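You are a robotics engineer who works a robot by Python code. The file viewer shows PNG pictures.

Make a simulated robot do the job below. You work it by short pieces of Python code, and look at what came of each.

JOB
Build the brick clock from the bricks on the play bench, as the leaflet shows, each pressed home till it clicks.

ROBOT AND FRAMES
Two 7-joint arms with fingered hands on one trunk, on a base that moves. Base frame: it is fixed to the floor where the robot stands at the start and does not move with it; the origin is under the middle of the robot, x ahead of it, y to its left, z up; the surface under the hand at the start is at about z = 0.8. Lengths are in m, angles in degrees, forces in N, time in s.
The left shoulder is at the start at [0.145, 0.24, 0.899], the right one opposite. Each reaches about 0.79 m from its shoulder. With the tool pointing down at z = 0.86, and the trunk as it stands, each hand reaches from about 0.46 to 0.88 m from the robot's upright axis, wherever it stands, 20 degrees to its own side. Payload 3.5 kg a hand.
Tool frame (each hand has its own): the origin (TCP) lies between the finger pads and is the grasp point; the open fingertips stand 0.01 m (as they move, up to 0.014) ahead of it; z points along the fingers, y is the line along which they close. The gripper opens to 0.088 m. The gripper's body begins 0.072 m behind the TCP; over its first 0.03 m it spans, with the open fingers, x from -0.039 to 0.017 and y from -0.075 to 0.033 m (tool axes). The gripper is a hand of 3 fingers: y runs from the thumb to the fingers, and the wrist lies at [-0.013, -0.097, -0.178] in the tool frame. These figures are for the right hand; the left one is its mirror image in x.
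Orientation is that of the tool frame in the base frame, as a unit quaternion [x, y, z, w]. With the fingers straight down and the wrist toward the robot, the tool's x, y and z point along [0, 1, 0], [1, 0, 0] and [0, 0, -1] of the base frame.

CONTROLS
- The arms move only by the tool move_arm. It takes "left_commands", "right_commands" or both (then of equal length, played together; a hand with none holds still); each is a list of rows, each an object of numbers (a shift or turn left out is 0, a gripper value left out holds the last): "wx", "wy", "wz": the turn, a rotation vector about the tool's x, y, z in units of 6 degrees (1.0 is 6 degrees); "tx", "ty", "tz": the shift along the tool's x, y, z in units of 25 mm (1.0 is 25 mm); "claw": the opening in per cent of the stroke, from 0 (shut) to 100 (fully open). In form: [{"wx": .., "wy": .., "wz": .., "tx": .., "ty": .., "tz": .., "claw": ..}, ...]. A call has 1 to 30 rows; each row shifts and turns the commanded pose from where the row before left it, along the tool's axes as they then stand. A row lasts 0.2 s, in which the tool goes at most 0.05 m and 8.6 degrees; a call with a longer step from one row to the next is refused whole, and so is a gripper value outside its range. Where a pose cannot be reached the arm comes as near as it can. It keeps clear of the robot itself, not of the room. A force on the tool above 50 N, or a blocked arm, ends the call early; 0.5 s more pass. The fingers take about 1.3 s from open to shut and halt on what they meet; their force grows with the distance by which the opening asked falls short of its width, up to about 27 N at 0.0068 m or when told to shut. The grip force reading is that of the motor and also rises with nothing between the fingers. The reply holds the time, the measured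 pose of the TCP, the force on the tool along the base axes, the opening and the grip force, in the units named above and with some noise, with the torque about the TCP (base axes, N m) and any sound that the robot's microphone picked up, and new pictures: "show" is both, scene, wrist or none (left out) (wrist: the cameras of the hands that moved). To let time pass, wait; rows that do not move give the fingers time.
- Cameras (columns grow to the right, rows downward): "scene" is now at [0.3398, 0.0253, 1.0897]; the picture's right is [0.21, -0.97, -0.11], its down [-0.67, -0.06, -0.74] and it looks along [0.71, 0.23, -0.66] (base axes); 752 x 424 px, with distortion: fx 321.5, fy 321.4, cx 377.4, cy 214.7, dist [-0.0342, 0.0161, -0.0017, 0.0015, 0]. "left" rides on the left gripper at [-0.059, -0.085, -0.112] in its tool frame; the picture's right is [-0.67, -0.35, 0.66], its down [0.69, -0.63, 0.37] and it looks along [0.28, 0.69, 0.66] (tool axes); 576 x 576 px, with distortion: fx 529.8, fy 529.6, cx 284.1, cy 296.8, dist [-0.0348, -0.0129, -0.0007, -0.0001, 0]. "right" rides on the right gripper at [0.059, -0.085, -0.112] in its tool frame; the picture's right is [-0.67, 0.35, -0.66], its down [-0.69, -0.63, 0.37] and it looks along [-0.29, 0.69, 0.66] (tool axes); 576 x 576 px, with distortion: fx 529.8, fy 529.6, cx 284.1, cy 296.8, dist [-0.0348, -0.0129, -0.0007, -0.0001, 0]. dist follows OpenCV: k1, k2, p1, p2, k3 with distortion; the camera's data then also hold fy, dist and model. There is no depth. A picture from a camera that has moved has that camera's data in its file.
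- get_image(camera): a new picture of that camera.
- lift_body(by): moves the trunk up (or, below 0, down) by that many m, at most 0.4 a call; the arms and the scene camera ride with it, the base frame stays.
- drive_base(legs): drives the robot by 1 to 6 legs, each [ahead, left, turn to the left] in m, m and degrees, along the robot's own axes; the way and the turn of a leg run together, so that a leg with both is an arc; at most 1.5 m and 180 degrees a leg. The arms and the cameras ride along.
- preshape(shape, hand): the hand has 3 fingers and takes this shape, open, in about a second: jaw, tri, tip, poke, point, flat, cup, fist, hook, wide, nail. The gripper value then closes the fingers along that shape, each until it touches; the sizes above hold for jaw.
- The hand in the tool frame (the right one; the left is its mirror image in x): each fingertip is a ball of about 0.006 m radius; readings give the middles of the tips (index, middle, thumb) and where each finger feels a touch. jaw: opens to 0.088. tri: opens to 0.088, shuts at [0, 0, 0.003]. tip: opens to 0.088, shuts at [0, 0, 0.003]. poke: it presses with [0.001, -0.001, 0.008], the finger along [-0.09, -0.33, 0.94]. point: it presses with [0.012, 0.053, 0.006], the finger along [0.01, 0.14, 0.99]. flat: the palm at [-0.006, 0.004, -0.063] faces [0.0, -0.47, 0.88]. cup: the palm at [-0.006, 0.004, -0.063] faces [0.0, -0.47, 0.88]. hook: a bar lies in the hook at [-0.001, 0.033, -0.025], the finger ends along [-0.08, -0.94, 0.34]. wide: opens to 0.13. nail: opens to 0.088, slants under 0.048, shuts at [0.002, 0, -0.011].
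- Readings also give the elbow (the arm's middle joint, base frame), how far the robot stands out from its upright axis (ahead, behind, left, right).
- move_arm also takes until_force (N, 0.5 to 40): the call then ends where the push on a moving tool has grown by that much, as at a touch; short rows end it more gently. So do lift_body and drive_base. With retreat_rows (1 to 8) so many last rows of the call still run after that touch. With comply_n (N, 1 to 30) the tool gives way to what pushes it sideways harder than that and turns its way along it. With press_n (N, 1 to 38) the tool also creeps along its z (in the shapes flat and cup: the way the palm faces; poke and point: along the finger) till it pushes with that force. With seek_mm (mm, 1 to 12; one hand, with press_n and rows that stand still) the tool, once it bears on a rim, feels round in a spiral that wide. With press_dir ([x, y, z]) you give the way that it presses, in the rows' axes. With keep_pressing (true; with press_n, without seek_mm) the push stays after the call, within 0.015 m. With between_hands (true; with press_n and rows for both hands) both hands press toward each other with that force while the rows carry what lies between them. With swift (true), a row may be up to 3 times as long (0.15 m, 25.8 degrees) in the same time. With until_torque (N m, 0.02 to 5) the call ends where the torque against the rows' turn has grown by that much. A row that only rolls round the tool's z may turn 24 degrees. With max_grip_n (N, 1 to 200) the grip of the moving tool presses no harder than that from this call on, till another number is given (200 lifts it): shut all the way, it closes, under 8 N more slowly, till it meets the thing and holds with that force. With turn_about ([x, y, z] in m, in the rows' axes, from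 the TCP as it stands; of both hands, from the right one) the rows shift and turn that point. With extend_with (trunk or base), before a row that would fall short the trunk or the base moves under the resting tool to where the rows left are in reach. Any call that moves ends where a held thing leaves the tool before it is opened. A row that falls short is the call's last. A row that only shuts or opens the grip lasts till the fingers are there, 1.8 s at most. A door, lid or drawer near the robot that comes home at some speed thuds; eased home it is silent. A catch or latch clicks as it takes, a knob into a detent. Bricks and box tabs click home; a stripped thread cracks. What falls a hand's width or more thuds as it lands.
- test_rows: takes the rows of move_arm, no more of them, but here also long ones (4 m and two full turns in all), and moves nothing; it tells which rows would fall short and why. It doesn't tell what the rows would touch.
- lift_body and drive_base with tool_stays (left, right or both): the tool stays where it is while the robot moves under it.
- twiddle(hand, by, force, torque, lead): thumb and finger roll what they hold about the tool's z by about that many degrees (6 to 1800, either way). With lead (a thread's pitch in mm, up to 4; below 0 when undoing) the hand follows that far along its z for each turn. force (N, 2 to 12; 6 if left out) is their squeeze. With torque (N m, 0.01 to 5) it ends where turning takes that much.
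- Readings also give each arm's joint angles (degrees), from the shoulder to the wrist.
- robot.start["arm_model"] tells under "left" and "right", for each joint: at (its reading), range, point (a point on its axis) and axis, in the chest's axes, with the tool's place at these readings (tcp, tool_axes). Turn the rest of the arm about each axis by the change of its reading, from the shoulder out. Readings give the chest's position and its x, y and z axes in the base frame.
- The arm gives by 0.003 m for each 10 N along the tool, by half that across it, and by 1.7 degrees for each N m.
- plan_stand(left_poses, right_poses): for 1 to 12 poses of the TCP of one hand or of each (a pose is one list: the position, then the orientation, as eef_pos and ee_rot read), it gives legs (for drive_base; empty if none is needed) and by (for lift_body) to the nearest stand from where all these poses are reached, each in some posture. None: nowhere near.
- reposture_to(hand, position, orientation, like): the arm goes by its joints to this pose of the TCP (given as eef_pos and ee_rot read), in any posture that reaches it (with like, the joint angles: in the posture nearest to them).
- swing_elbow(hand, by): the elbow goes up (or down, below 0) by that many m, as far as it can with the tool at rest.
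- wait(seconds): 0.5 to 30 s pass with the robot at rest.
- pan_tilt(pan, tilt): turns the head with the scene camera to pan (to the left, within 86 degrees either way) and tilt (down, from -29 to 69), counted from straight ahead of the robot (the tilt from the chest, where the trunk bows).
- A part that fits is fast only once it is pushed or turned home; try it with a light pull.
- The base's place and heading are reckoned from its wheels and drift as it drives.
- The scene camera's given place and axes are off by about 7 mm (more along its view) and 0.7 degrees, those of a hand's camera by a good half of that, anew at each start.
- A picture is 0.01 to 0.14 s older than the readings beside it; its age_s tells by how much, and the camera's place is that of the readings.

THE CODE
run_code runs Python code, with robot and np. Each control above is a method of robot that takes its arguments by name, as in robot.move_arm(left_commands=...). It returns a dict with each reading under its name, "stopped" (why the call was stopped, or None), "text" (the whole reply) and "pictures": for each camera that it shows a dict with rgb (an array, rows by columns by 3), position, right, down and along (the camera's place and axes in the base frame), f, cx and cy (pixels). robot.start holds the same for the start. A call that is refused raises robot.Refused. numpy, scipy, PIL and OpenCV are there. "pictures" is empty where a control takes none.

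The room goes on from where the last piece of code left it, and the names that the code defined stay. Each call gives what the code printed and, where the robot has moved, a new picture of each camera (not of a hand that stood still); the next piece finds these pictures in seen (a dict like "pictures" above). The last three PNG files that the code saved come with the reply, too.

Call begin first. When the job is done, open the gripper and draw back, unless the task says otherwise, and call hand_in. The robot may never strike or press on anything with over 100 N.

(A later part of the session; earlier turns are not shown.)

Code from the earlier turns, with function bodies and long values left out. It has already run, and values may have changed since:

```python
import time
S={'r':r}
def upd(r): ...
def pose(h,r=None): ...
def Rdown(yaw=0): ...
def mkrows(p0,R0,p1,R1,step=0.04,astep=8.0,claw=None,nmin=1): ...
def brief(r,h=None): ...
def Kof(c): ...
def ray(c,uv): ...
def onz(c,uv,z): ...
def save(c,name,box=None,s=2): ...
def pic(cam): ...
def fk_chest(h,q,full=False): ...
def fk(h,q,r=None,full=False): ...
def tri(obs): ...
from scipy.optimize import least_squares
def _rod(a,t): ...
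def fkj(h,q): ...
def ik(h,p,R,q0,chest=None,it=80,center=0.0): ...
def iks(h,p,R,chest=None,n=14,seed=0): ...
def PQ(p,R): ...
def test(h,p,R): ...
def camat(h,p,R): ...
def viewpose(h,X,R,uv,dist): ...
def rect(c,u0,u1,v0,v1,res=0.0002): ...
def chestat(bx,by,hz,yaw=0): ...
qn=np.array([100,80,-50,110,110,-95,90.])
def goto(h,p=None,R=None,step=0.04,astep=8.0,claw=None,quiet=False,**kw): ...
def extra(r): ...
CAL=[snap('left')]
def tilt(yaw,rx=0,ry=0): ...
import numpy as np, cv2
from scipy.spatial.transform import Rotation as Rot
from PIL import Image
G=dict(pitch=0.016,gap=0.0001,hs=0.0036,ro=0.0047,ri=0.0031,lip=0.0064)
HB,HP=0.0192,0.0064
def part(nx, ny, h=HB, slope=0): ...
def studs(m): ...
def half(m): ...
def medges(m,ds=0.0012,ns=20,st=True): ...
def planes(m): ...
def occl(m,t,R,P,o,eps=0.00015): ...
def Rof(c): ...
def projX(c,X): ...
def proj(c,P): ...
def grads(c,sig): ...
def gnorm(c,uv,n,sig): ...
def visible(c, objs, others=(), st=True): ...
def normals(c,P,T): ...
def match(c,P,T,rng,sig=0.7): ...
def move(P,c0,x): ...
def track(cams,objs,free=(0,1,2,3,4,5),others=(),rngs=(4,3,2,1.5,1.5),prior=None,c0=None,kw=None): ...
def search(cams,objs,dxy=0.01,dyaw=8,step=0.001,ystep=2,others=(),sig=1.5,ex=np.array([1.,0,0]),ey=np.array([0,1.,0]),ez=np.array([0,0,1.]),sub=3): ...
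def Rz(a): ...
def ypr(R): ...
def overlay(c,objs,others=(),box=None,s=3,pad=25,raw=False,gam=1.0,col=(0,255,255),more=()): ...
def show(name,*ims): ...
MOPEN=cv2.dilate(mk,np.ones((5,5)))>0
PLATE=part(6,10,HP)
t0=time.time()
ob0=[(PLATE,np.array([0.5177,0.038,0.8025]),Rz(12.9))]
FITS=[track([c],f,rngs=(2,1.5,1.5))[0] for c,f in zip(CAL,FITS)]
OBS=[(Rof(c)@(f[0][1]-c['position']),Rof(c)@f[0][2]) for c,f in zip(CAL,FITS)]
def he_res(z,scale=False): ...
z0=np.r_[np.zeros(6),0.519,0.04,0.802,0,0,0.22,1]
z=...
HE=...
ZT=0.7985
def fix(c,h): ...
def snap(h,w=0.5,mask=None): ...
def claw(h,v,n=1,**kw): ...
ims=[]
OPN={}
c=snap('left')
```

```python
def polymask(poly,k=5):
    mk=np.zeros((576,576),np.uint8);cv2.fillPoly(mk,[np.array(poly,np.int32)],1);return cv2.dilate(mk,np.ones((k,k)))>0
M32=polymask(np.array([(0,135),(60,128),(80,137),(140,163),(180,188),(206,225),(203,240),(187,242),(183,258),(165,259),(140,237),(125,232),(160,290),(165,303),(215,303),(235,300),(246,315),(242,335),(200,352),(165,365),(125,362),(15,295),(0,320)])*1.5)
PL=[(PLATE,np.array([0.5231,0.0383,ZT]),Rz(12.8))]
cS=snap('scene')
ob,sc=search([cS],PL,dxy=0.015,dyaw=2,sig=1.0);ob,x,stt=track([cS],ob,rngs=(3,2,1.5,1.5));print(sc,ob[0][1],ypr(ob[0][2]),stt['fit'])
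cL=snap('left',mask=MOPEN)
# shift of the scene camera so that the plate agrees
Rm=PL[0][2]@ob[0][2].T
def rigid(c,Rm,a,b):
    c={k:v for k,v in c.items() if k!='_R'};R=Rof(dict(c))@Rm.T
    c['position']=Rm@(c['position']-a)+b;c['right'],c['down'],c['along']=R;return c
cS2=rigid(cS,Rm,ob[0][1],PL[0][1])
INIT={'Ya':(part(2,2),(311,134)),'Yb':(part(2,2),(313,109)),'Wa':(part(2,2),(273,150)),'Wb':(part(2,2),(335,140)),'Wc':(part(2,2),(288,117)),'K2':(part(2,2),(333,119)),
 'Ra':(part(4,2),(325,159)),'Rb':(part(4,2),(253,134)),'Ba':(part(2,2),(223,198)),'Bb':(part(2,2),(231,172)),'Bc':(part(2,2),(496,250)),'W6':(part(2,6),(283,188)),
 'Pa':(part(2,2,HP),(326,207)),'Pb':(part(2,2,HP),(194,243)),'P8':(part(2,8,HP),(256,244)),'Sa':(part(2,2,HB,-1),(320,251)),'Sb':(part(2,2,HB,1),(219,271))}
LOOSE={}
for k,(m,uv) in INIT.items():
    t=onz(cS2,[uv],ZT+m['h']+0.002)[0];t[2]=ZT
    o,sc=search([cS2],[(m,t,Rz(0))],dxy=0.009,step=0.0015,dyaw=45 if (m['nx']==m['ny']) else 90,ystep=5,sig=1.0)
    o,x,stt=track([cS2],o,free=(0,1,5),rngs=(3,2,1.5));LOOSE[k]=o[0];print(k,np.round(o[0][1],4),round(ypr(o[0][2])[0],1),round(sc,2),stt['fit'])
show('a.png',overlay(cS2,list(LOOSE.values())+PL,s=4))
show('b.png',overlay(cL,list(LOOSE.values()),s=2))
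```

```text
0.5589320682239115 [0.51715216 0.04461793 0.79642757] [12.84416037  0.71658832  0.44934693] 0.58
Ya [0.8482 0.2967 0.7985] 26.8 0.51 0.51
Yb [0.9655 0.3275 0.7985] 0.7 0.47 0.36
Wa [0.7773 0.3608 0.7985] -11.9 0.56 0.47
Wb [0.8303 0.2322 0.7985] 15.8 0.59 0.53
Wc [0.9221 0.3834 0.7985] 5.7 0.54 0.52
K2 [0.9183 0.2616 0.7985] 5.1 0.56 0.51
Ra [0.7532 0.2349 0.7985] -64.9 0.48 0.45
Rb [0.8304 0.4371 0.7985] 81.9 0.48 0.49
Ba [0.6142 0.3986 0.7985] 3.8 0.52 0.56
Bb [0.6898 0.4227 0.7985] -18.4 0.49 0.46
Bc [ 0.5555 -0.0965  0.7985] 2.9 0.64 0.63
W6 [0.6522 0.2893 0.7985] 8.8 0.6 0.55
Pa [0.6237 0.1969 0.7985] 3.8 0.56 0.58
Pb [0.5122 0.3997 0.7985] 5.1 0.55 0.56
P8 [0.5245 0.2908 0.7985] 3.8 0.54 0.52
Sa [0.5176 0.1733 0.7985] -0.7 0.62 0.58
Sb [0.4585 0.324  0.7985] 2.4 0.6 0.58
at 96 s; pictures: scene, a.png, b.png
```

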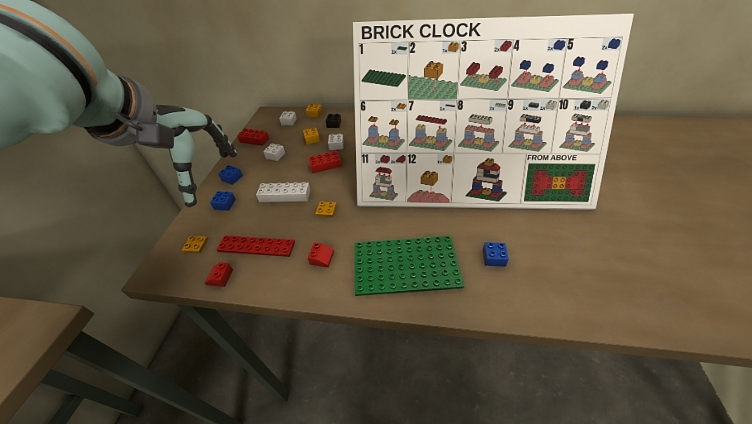

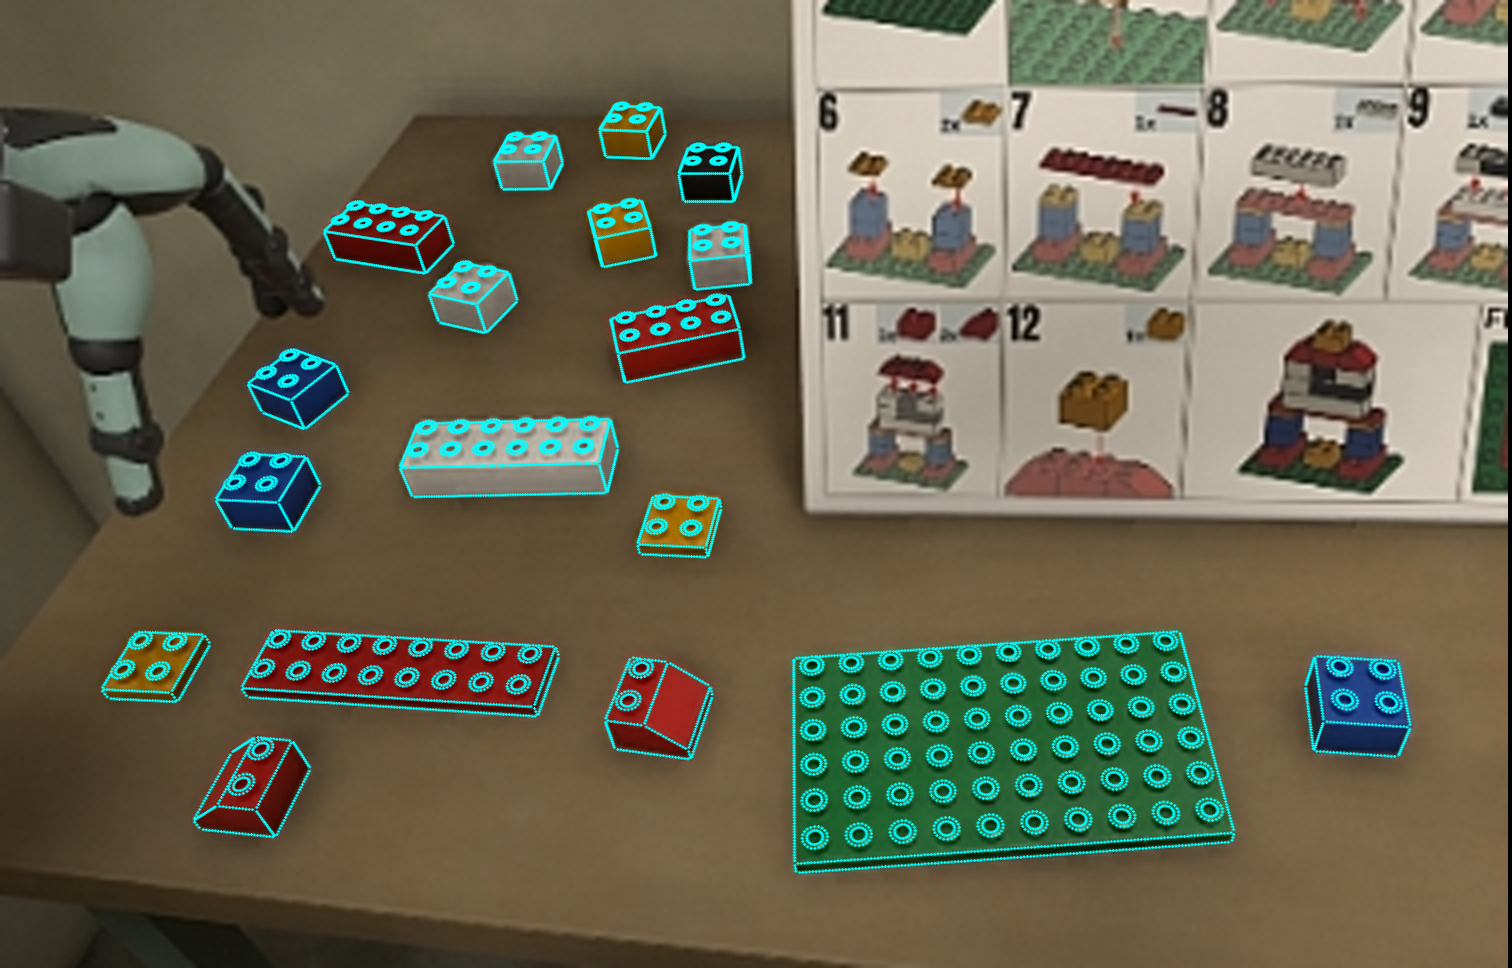

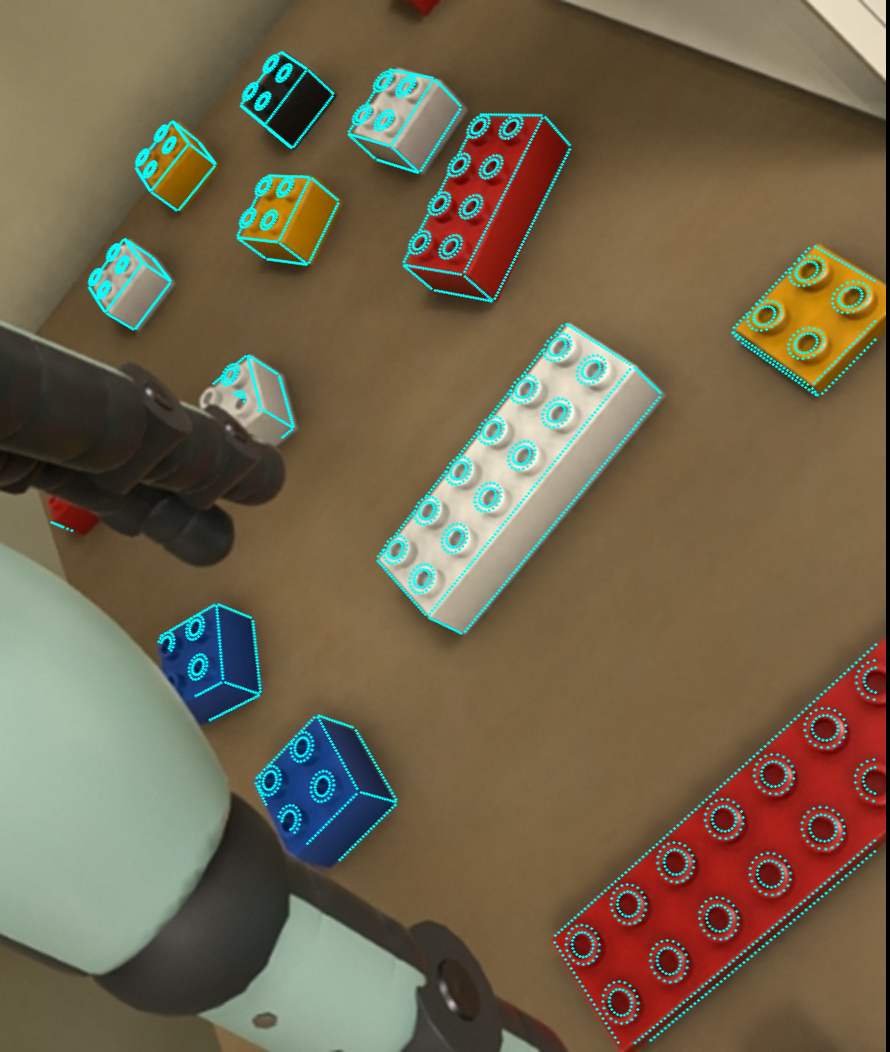

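```python
r=upd(robot.pan_tilt(pan=0,tilt=69)); c=r['pictures']['scene']; print(c['position'],c['along'],r['robot x, y, heading'])
d1=c
r=upd(robot.lift_body(by=0.1)); c=pic('scene'); d2=c; print(c['position'],c['along'],r['robot x, y, heading'])
show('a.png',d1['rgb'],d2['rgb'])
r=upd(robot.lift_body(by=-0.1)); print(r['chest position'])
r=upd(robot.pan_tilt(pan=10,tilt=30))
for bx in (0.1,0.15,0.2,0.25):
  for hz in (0.92,0.97,1.03):
    ch=chestat(bx,0,hz); s=''
    for p,y in (([0.848,0.297,0.81],-63),([0.848,0.297,0.81],27),([0.753,0.235,0.81],-65),([0.83,0.437,0.81],-98),([0.965,0.327,0.81],0),([0.96,0.18,0.81],-80),([0.95,-0.04,0.81],-90)):
        q,e,m,pts=ik('left',p,Rdown(y),qn,ch,center=0.3); s+=' | %s m%2d'%('ok ' if e<1e-3 else 'NO ',m)
    print(bx,hz,s)
```

```text
[1.814e-01 7.000e-04 1.177e+00] [ 7.200e-02  2.000e-04 -9.974e-01] [-0.0138, -0.0006, 0.4]
[1.1570e-01 2.0000e-04 1.3032e+00] [ 2.171e-01  7.000e-04 -9.762e-01] [-0.0138, -0.0006, 0.4]
[0.0516, 0.0002, 1.0329]
0.1 0.92  | ok  m39 | ok  m63 | ok  m36 | NO  m11 | NO  m 4 | NO  m 1 | NO  m 0
0.1 0.97  | ok  m19 | ok  m70 | ok  m43 | NO  m 0 | NO  m 5 | NO  m 4 | NO  m 0
0.1 1.03  | NO  m23 | ok  m57 | ok  m52 | NO  m 0 | NO  m 7 | NO  m 6 | NO  m 0
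0.15 0.92  | ok  m37 | ok  m49 | ok  m34 | NO  m 1 | ok  m45 | NO  m 2 | NO  m 1
0.15 0.97  | ok  m46 | ok  m54 | ok  m41 | NO  m 1 | ok  m31 | NO  m17 | NO  m 3
0.15 1.03  | ok  m39 | ok  m64 | ok  m49 | NO  m 7 | NO  m17 | NO  m17 | NO  m 6
0.2 0.92  | ok  m32 | ok  m35 | ok  m32 | NO  m 0 | ok  m68 | ok  m17 | NO  m 2
0.2 0.97  | ok  m40 | ok  m40 | ok  m36 | ok  m 9 | ok  m60 | NO  m20 | NO  m17
0.2 1.03  | ok  m49 | ok  m48 | ok  m43 | NO  m13 | ok  m46 | NO  m22 | NO  m17
0.25 0.92  | ok  m30 | ok  m23 | ok  m21 | NO  m 0 | ok  m56 | ok  m36 | ok  m38
0.25 0.97  | ok  m37 | ok  m27 | ok  m24 | NO  m 0 | ok  m62 | ok  m46 | ok  m15
0.25 1.03  | ok  m45 | ok  m35 | ok  m31 | ok  m14 | ok  m69 | ok  m18 | NO  m20
at 103 s; pictures: scene, a.png
```

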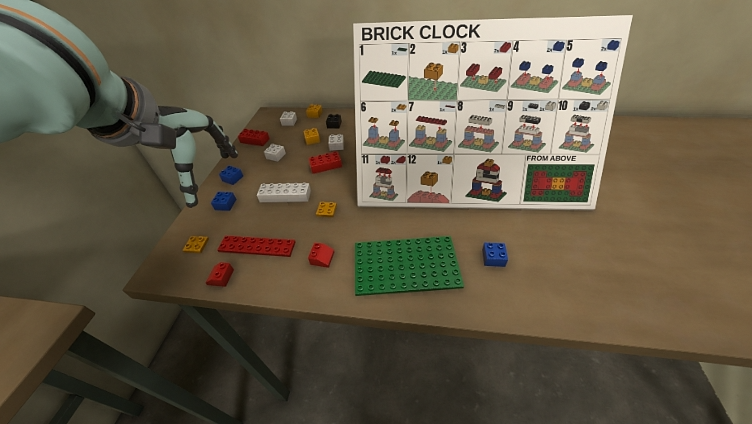

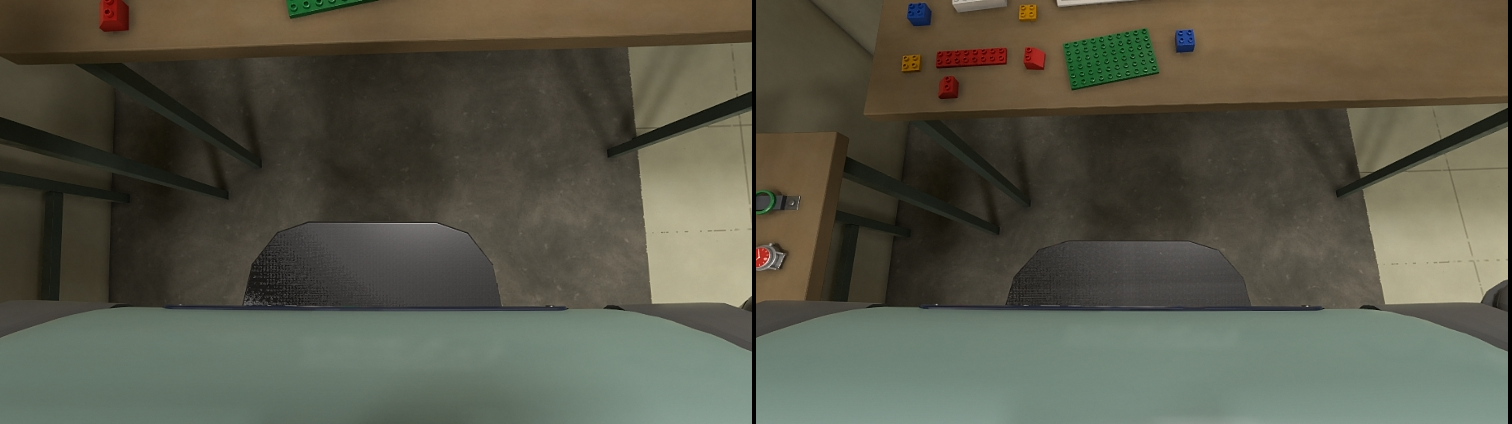

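```python
print(test('right',[0.30,-0.36,0.95],Rdown(100)))
r=goto('right',[0.30,-0.36,0.95],Rdown(100)); print(r['right_joint angles'])
c=snap('right'); im=c['rgb'].copy()
for x in (0.1,0.2,0.3,0.4):
    for zz in (0.5,0.6,0.7,0.8):
        u=proj(c,[x,0,zz])[0]; cv2.circle(im,(int(u[0]),int(u[1])),2,(255,255,0),-1); cv2.putText(im,'%.1f,%.1f'%(x,zz),(int(u[0]),int(u[1])),0,0.3,(255,255,0))
save(im,'a.png',s=2)
```

```text
right hand would fall short: row 8, 9, 10 (row 8: joint 5 at its end (1 is at the shoulder); short by 0.006 m and 4.0 degrees; another posture of the arm reaches the last pose; with extend_with the robot looks for a place from which the rows are in reach)
right fingertips at the last pose, as now bent (base frame): [[0.287, -0.312, 0.947], [0.301, -0.309, 0.946], [0.31, -0.409, 0.948]]
  >> right hand out of reach, approached as far as the arm can: row 8 (row 8: joint 5 at its end (1 is at the shoulder); short by 0.006 m and 4.0 degrees)
right t 105.0 p [ 0.3287 -0.3567  0.9608] yaw 80.1 z [ 0.008 -0.005 -1.   ] F [0.1, -0.1, -0.4] open 0.0878 gf 0.0 stop None
[155.9, 135.9, -115.9, 125.0, 165.1, -109.7, -16.7]
at 106 s; pictures: scene, right, a.png
```

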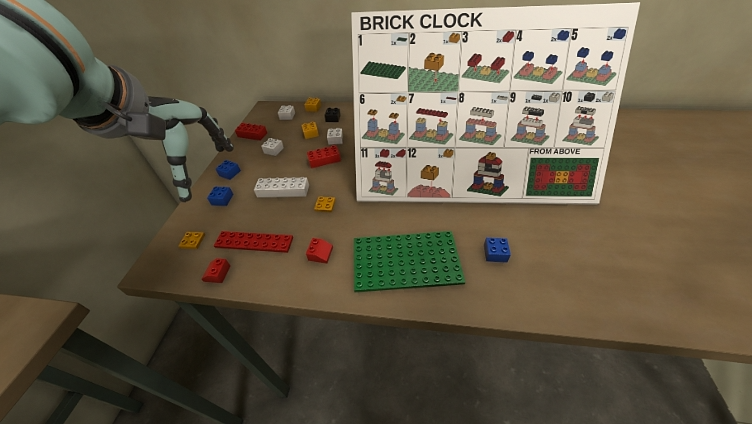

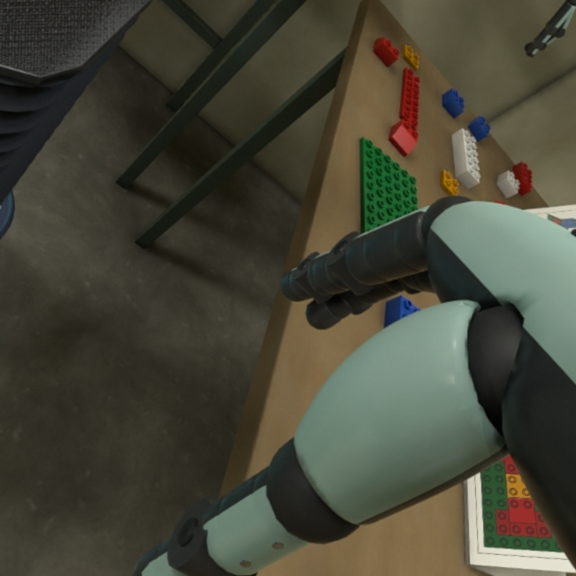

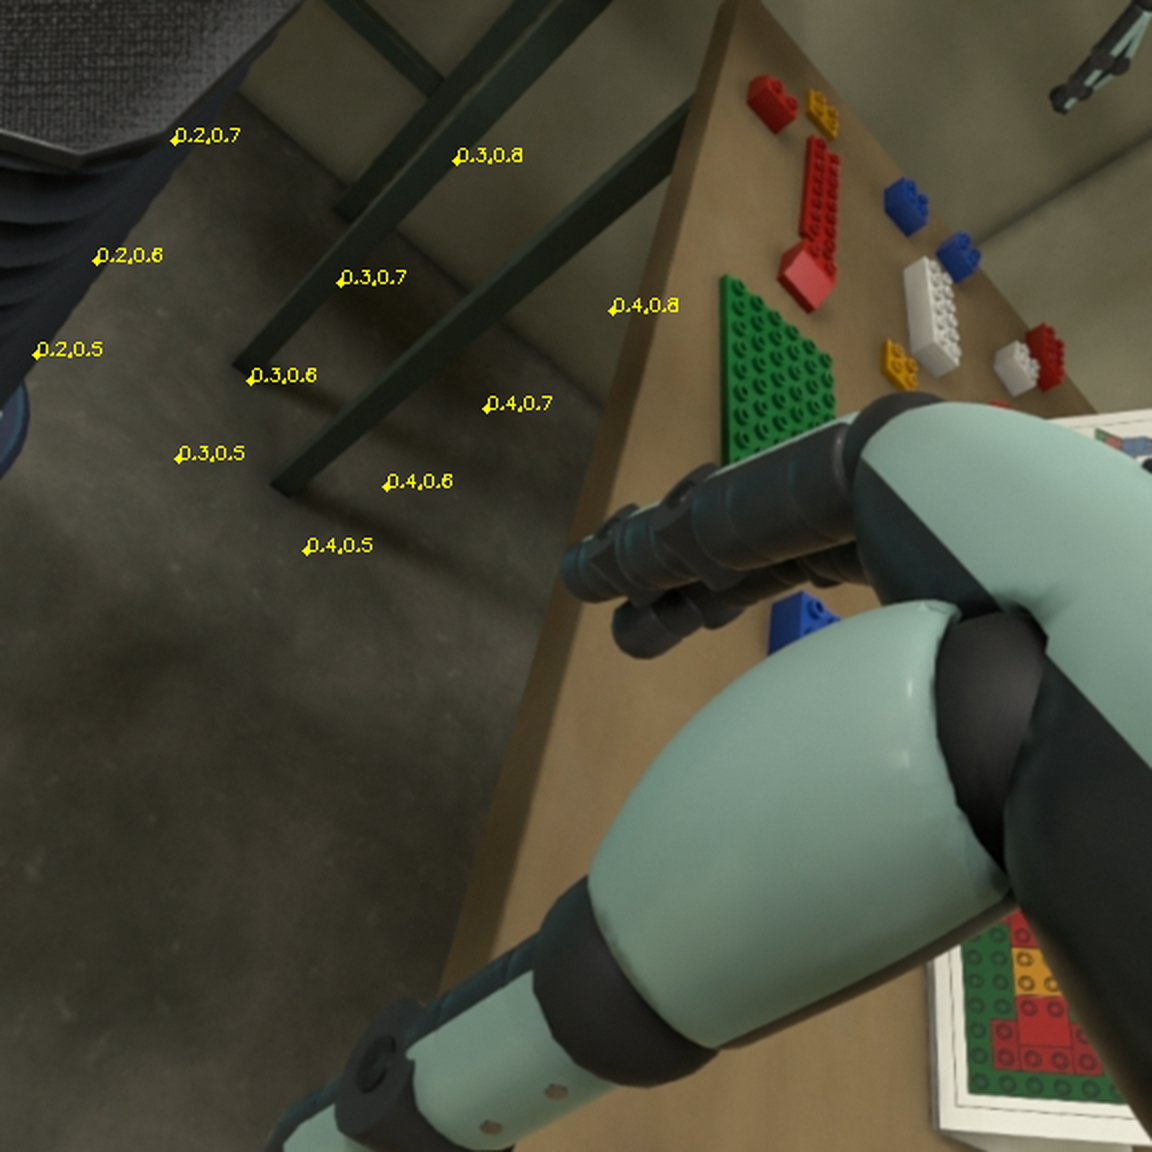

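```python
r=goto('right',[0.42,-0.40,1.03],Rdown(20)); print(r['right_joint angles'])
def base(): return np.array(S['r']['robot x, y, heading'])
def drive_to(x,y,hd=0,**kw):
    b=base();d=Rz(-b[2])[:2,:2]@(np.array([x,y])-b[:2]);legs=[]
    if np.linalg.norm(d)>0.004: legs.append([float(d[0]),float(d[1]),0.])
    if abs(hd-b[2])>1.5: legs.append([0.,0.,float(hd-b[2])])
    if legs:
        r=upd(robot.drive_base(legs=legs,**kw));extra(r);print('base',r['robot x, y, heading'],r['stopped'])
r=goto('left',[0.58,0.36,0.96],Rdown(-30))
drive_to(0.15,0)
def yawof(R): 
    M=R.as_matrix();return np.degrees(np.arctan2(M[1,1],M[0,1]))
def nearyaw(a,ref,mod): return a+mod*np.round((ref-a)/mod)
def setyaw(k,ref):
    m,t,R=LOOSE[k];a=ypr(R)[0];mod=90 if (m['nx']==m['ny'] and not m['slope']) else (360 if m['slope'] else 180)
    LOOSE[k]=(m,t,Rz(nearyaw(a,ref,mod)));return ypr(LOOSE[k][2])[0]
def relocate(k,c,dxy=0.008,dyaw=6,free=(0,1,5),name='a.png'):
    oth=[v for kk,v in LOOSE.items() if kk!=k and np.linalg.norm(v[1]-LOOSE[k][1])<0.1]
    o=[LOOSE[k]];sc=0
    if dxy: o,sc=search([c],o,dxy=dxy,dyaw=dyaw,ystep=3,others=oth)
    o,x,stt=track([c],o,free=free,others=oth,rngs=(5,4,3,2,1.5,1.5))
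    print(k,'at',np.round(o[0][1],4),'yaw %.1f'%ypr(o[0][2])[0],'moved',np.round((o[0][1]-LOOSE[k][1])*1000,1),'sc %.2f'%sc,stt['fit'],stt['n'])
    LOOSE[k]=o[0]
    if name: show(name,overlay(c,o,oth,s=-700,gam=0.8))
    return stt
def hover(k,ref,h='left',dz=0.075):
    a=setyaw(k,ref);m,t,R=LOOSE[k];p0,_=pose(h)
    goto(h,[t[0],t[1],max(p0[2],ZT+dz)],Rdown(a),quiet=True)
    r=goto(h,t+[0,0,dz],Rdown(a));print(r[h+'_joint angles'])
    c=snap(h,mask=MOPEN if h=='left' else MOPEN[:,::-1]);relocate(k,c);return c
c=hover('Ya',-63)
```

```text
right t 107.5 p [ 0.4212 -0.4004  1.0308] yaw 20.2 z [-0.003  0.007 -1.   ] F [0.6, -0.1, -0.4] open 0.0878 gf 0.0 stop None
[142.4, 126.2, -97.0, 118.5, 135.3, -91.0, 30.5]
left t 108.9 p [0.5787 0.3609 0.9603] yaw -30.3 z [ 0.004 -0.007 -1.   ] F [-1.0, -0.4, -0.1] open 0.0879 gf 0.1 stop None
base [0.1552, -0.0003, 0.3] None
left t 113.5 p [0.8487 0.2978 0.8731] yaw -62.9 z [ 0.003  0.003 -1.   ] F [0.0, 0.7, 0.1] open 0.0879 gf 0.0 stop None
[83.4, 54.1, -34.6, 49.9, 125.6, -99.0, -24.0]
Ya at [0.8452 0.2957 0.7985] yaw -63.4 moved [-3. -1.  0.] sc 0.74 0.68 346
at 114 s; pictures: scene, right, left, a.png
```

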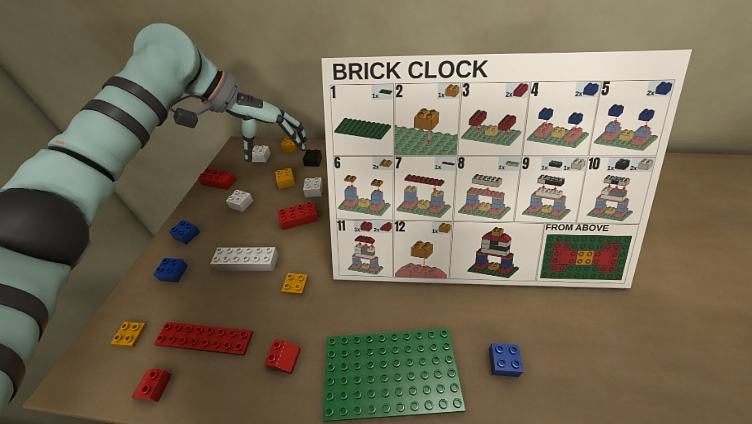

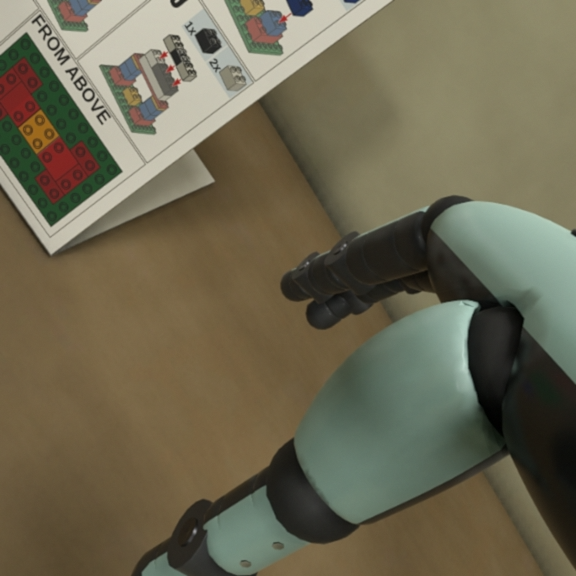

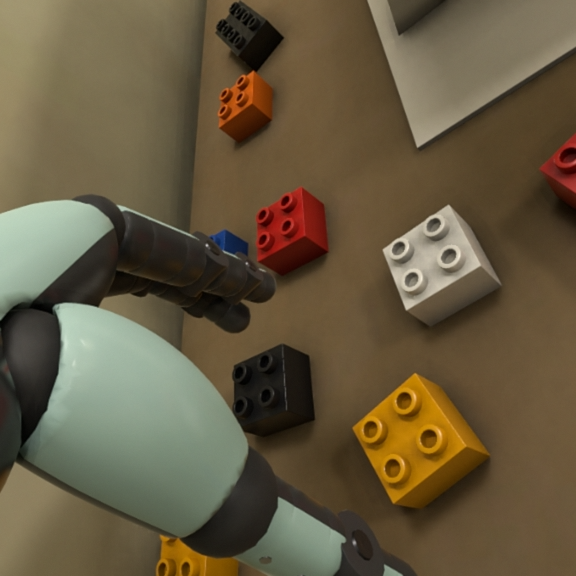

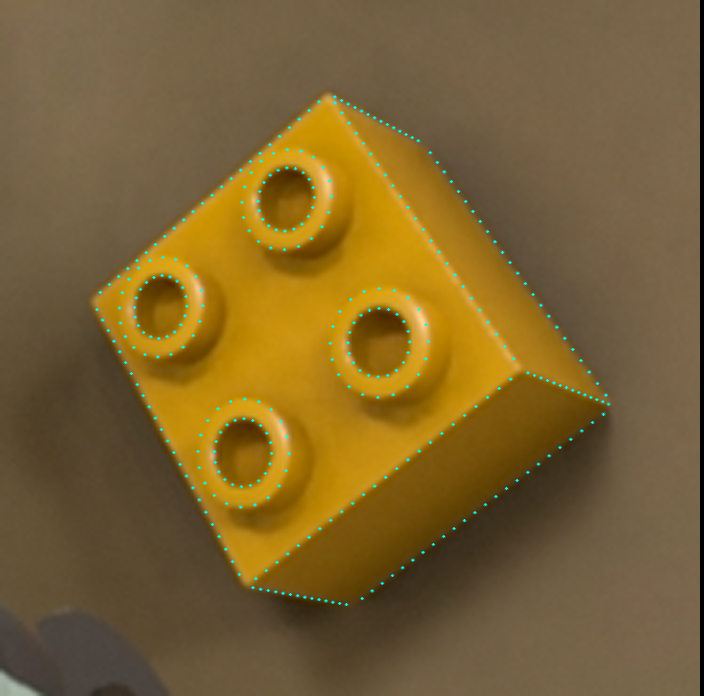

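```python
for k,m,uv in (('R2',part(2,2),(277,220)),('Or',part(2,2),(234,98)),('K4',part(2,4),(237,24))):
    t=onz(c,[uv],ZT+m['h']+0.003)[0];t[2]=ZT
    o,sc=search([c],[(m,t,Rz(0))],dxy=0.012,step=0.0015,dyaw=45 if (m['nx']==m['ny']) else 90,ystep=5,sig=1.0)
    o,x,stt=track([c],o,free=(0,1,5),rngs=(3,2,1.5));LOOSE[k]=o[0];print(k,np.round(o[0][1],4),round(ypr(o[0][2])[0],1),round(sc,2),stt['fit'])
LOOSE['Bd']=(part(2,2),np.array([0.964,0.176,ZT]),Rz(0))
show('b.png',overlay(c,[LOOSE[k] for k in ('R2','Or','K4','K2','Wb')],s=2.5))
def M_of(c,w):
    # hand mask from the fingertips and fixed parts
    return M32 if w<0.045 else MOPEN
def gpose(k,zb=0.013,off=(0.001,0)):
    m,t,R=LOOSE[k];Rt=Rdown(ypr(R)[0]);return t+[0,0,zb+0.003]-Rt.apply([off[0],off[1],0]),Rt
def fine(h,p,R,tol=0.0005,n=3,**kw):
    for i in range(n):
        r=goto(h,p,R,step=0.015,quiet=True,**kw)
        if r['stopped'] or S['short']: break
        r=upd(robot.wait(seconds=0.5));p1,R1=pose(h)
        e=np.linalg.norm(p1-p);ea=np.degrees((R1.inv()*R).magnitude())
        if e<tol and ea<0.35:break
    p1,R1=pose(h);print('fine',i,np.round((p1-p)*1000,1),np.round(np.degrees((R1*R.inv()).as_rotvec()),2),'F',r[h+'_wrist_force'],r['stopped'])
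    return r
p,Rt=gpose('Ya')
claw('left',56)
fine('left',p+[0,0,0.025],Rt)
c=snap('left',mask=M32); relocate('Ya',c,dxy=0)
p,Rt=gpose('Ya')
fine('left',p,Rt,until_force=4)
c=snap('left',mask=M32); print(c['tR'].inv().apply(LOOSE['Ya'][1]-c['tp']),c['tips'])
```

```text
R2 [0.902  0.1771 0.7985] 1.8 0.67 0.58
Or [0.9404 0.0537 0.7985] -0.9 0.69 0.64
K4 [ 0.9414 -0.0267  0.7985] 27.2 0.54 0.52
fine 2 [-0.4  1.9 -1.1] [-0.09 -0.14 -0.22] F [0.1, 0.6, 0.7] None
Ya at [0.8458 0.2966 0.7985] yaw -65.2 moved [0.6 0.9 0. ] sc 0.00 0.0 273
fine 2 [ 1.2 -0.3 -0.5] [ 0.01  0.47 -0.24] F [0.2, -0.4, 0.3] None
[ 0.00017325 -0.00070715  0.01550183] [[-0.005   0.0307  0.0042]
 [ 0.01    0.0307  0.003 ]
 [-0.0007 -0.031   0.0032]]
at 124 s; pictures: scene, left, b.png, a.png
```

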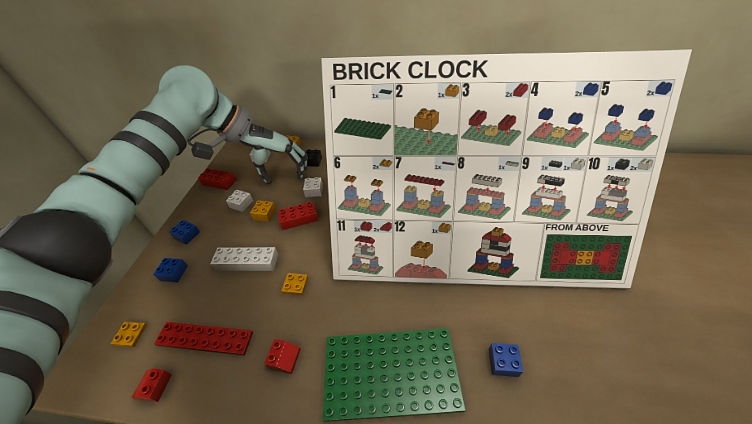

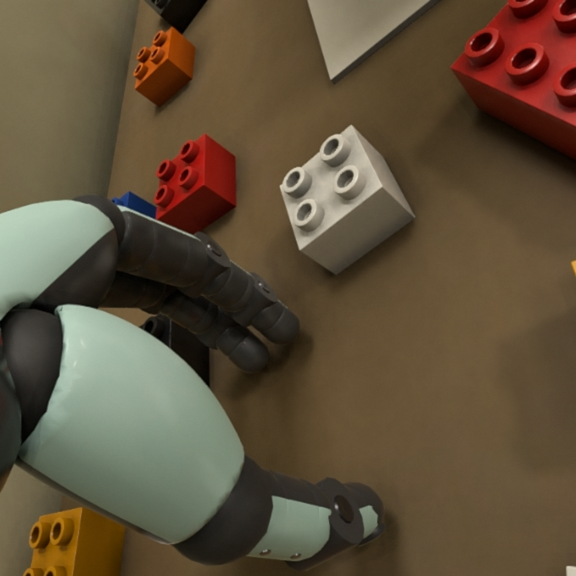

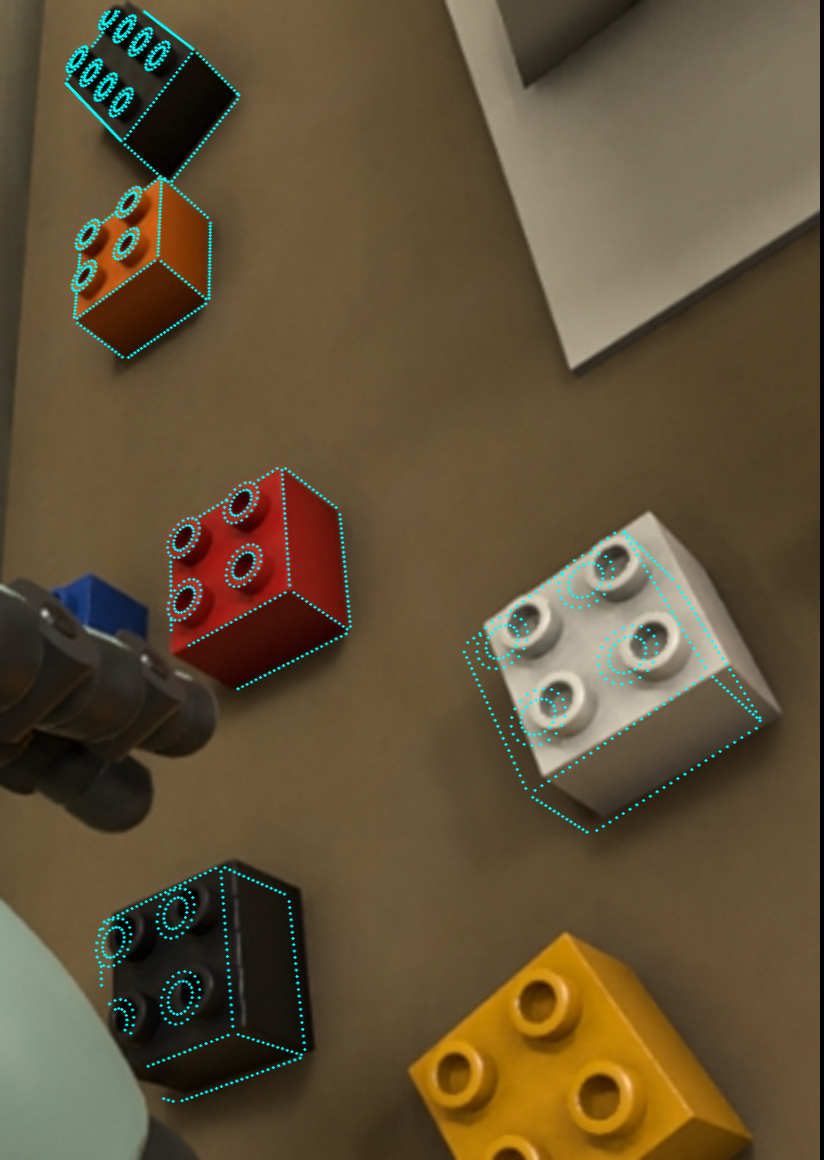

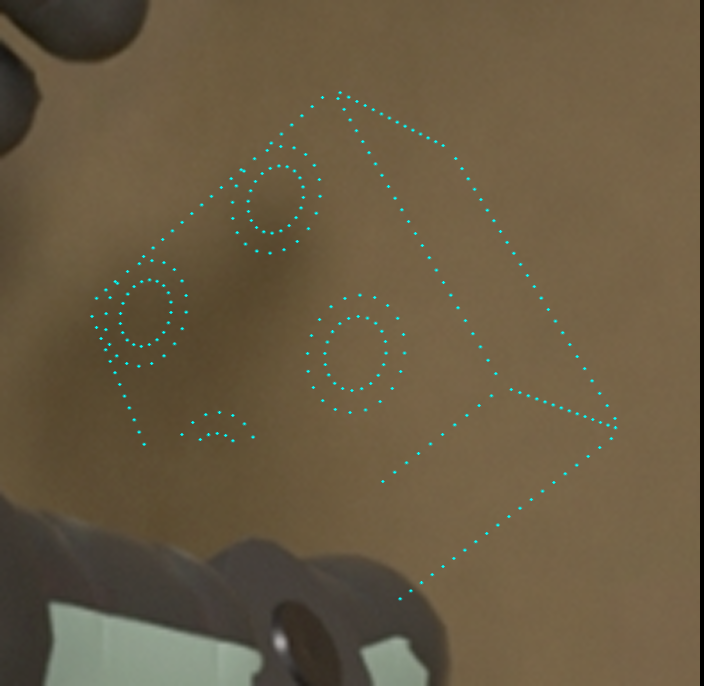

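```python
print(S['r']['text'])
LOG=[]
def upd(r):
    S['r']=r; LOG.append({k:v for k,v in r.items() if k!='pictures'}); return r
p0,R0=pose('left')
r=goto('left',p0+[0,0,0.07],step=0.02); claw('left',100)
r=goto('left',[0.76,0.36,0.97],Rdown(-40))
cS=snap('scene'); cL=snap('left',mask=MOPEN)
def scene_fix(cS,ref):
    ob,sc=search([cS],ref,dxy=0.016,dyaw=2,sig=1.0);ob,x,stt=track([cS],ob,rngs=(3,2,1.5,1.5));print('scene ref',round(sc,2),np.round((ob[0][1]-ref[0][1])*1000,1),np.round(ypr(ob[0][2]@ref[0][2].T),2),stt['fit'])
    return rigid(cS,ref[0][2]@ob[0][2].T,ob[0][1],ref[0][1])
cS2=scene_fix(cS,PL+[LOOSE[k] for k in ('W6','P8','Bc')])
show('a.png',overlay(cS2,list(LOOSE.values())+PL,s=3.5))
```

```text
clock: 124.2
left_eef_pos: [0.8461, 0.2959, 0.814]
left_ee_rot: [0.977, 0.213, -0.004, -0.001]
left_wrist_force: [-0.7, 0.2, -0.7]
left_mean force: [0.23, -0.32, 0.12]
left_ft_torque: [0.02, 0.0, 0.01]
left_opening: 0.05
left_finger_force: 0.0
left_shape: jaw
left_fingertips: [[-0.005, 0.0307, 0.0042], [0.01, 0.0307, 0.003], [-0.0007, -0.031, 0.0032]]
left_joint angles: [78.9, 50.7, -33.6, 46.7, 123.3, -95.9, -31.7]
left_elbow: [0.5276, 0.3889, 0.9676]
right_eef_pos: [0.5826, -0.4015, 1.03]
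right_ee_rot: [0.57, 0.821, 0.001, -0.001]
right_wrist_force: [0.4, 0.1, 0.0]
right_mean force: [0.23, -0.06, -0.3]
right_ft_torque: [0.01, -0.04, 0.03]
right_opening: 0.0878
right_finger_force: 0.1
right_shape: jaw
right_fingertips: [[0.0042, 0.0485, 0.0019], [-0.0089, 0.05, 0.0025], [-0.0002, -0.0503, 0.0011]]
right_joint angles: [142.5, 126.4, -96.9, 118.8, 135.3, -91.1, 30.4]
right_elbow: [0.2458, -0.5256, 1.0863]
trunk travel left (down, up): [-0.115, 0.339]
robot x, y, heading: [0.1551, -0.0003, 0.3]
stands out: [0.732, 0.247, 0.464, 0.595]
chest position: [0.2184, -0.0008, 1.027]
chest axes: [[0.9535, 0.0029, -0.3012], [-0.0029, 1.0, 0.0005], [0.3012, 0.0004, 0.9536]]
head pan, tilt: [10.1, 30.1]
left t 125.6 p [0.8462 0.2966 0.885 ] yaw -65.4 z [-0.008 -0.008 -1.   ] F [-0.1, -0.3, -0.4] open 0.05 gf 0.1 stop None
left t 132.2 p [0.7595 0.3595 0.9694] yaw -40.2 z [ 0.002  0.001 -1.   ] F [-0.4, 0.3, 0.4] open 0.0815 gf 0.0 stop None
scene ref 0.59 [-5.2  6.1 -1.3] [0.07 1.23 0.38] 0.53
at 134 s; pictures: scene, left, a.png
```

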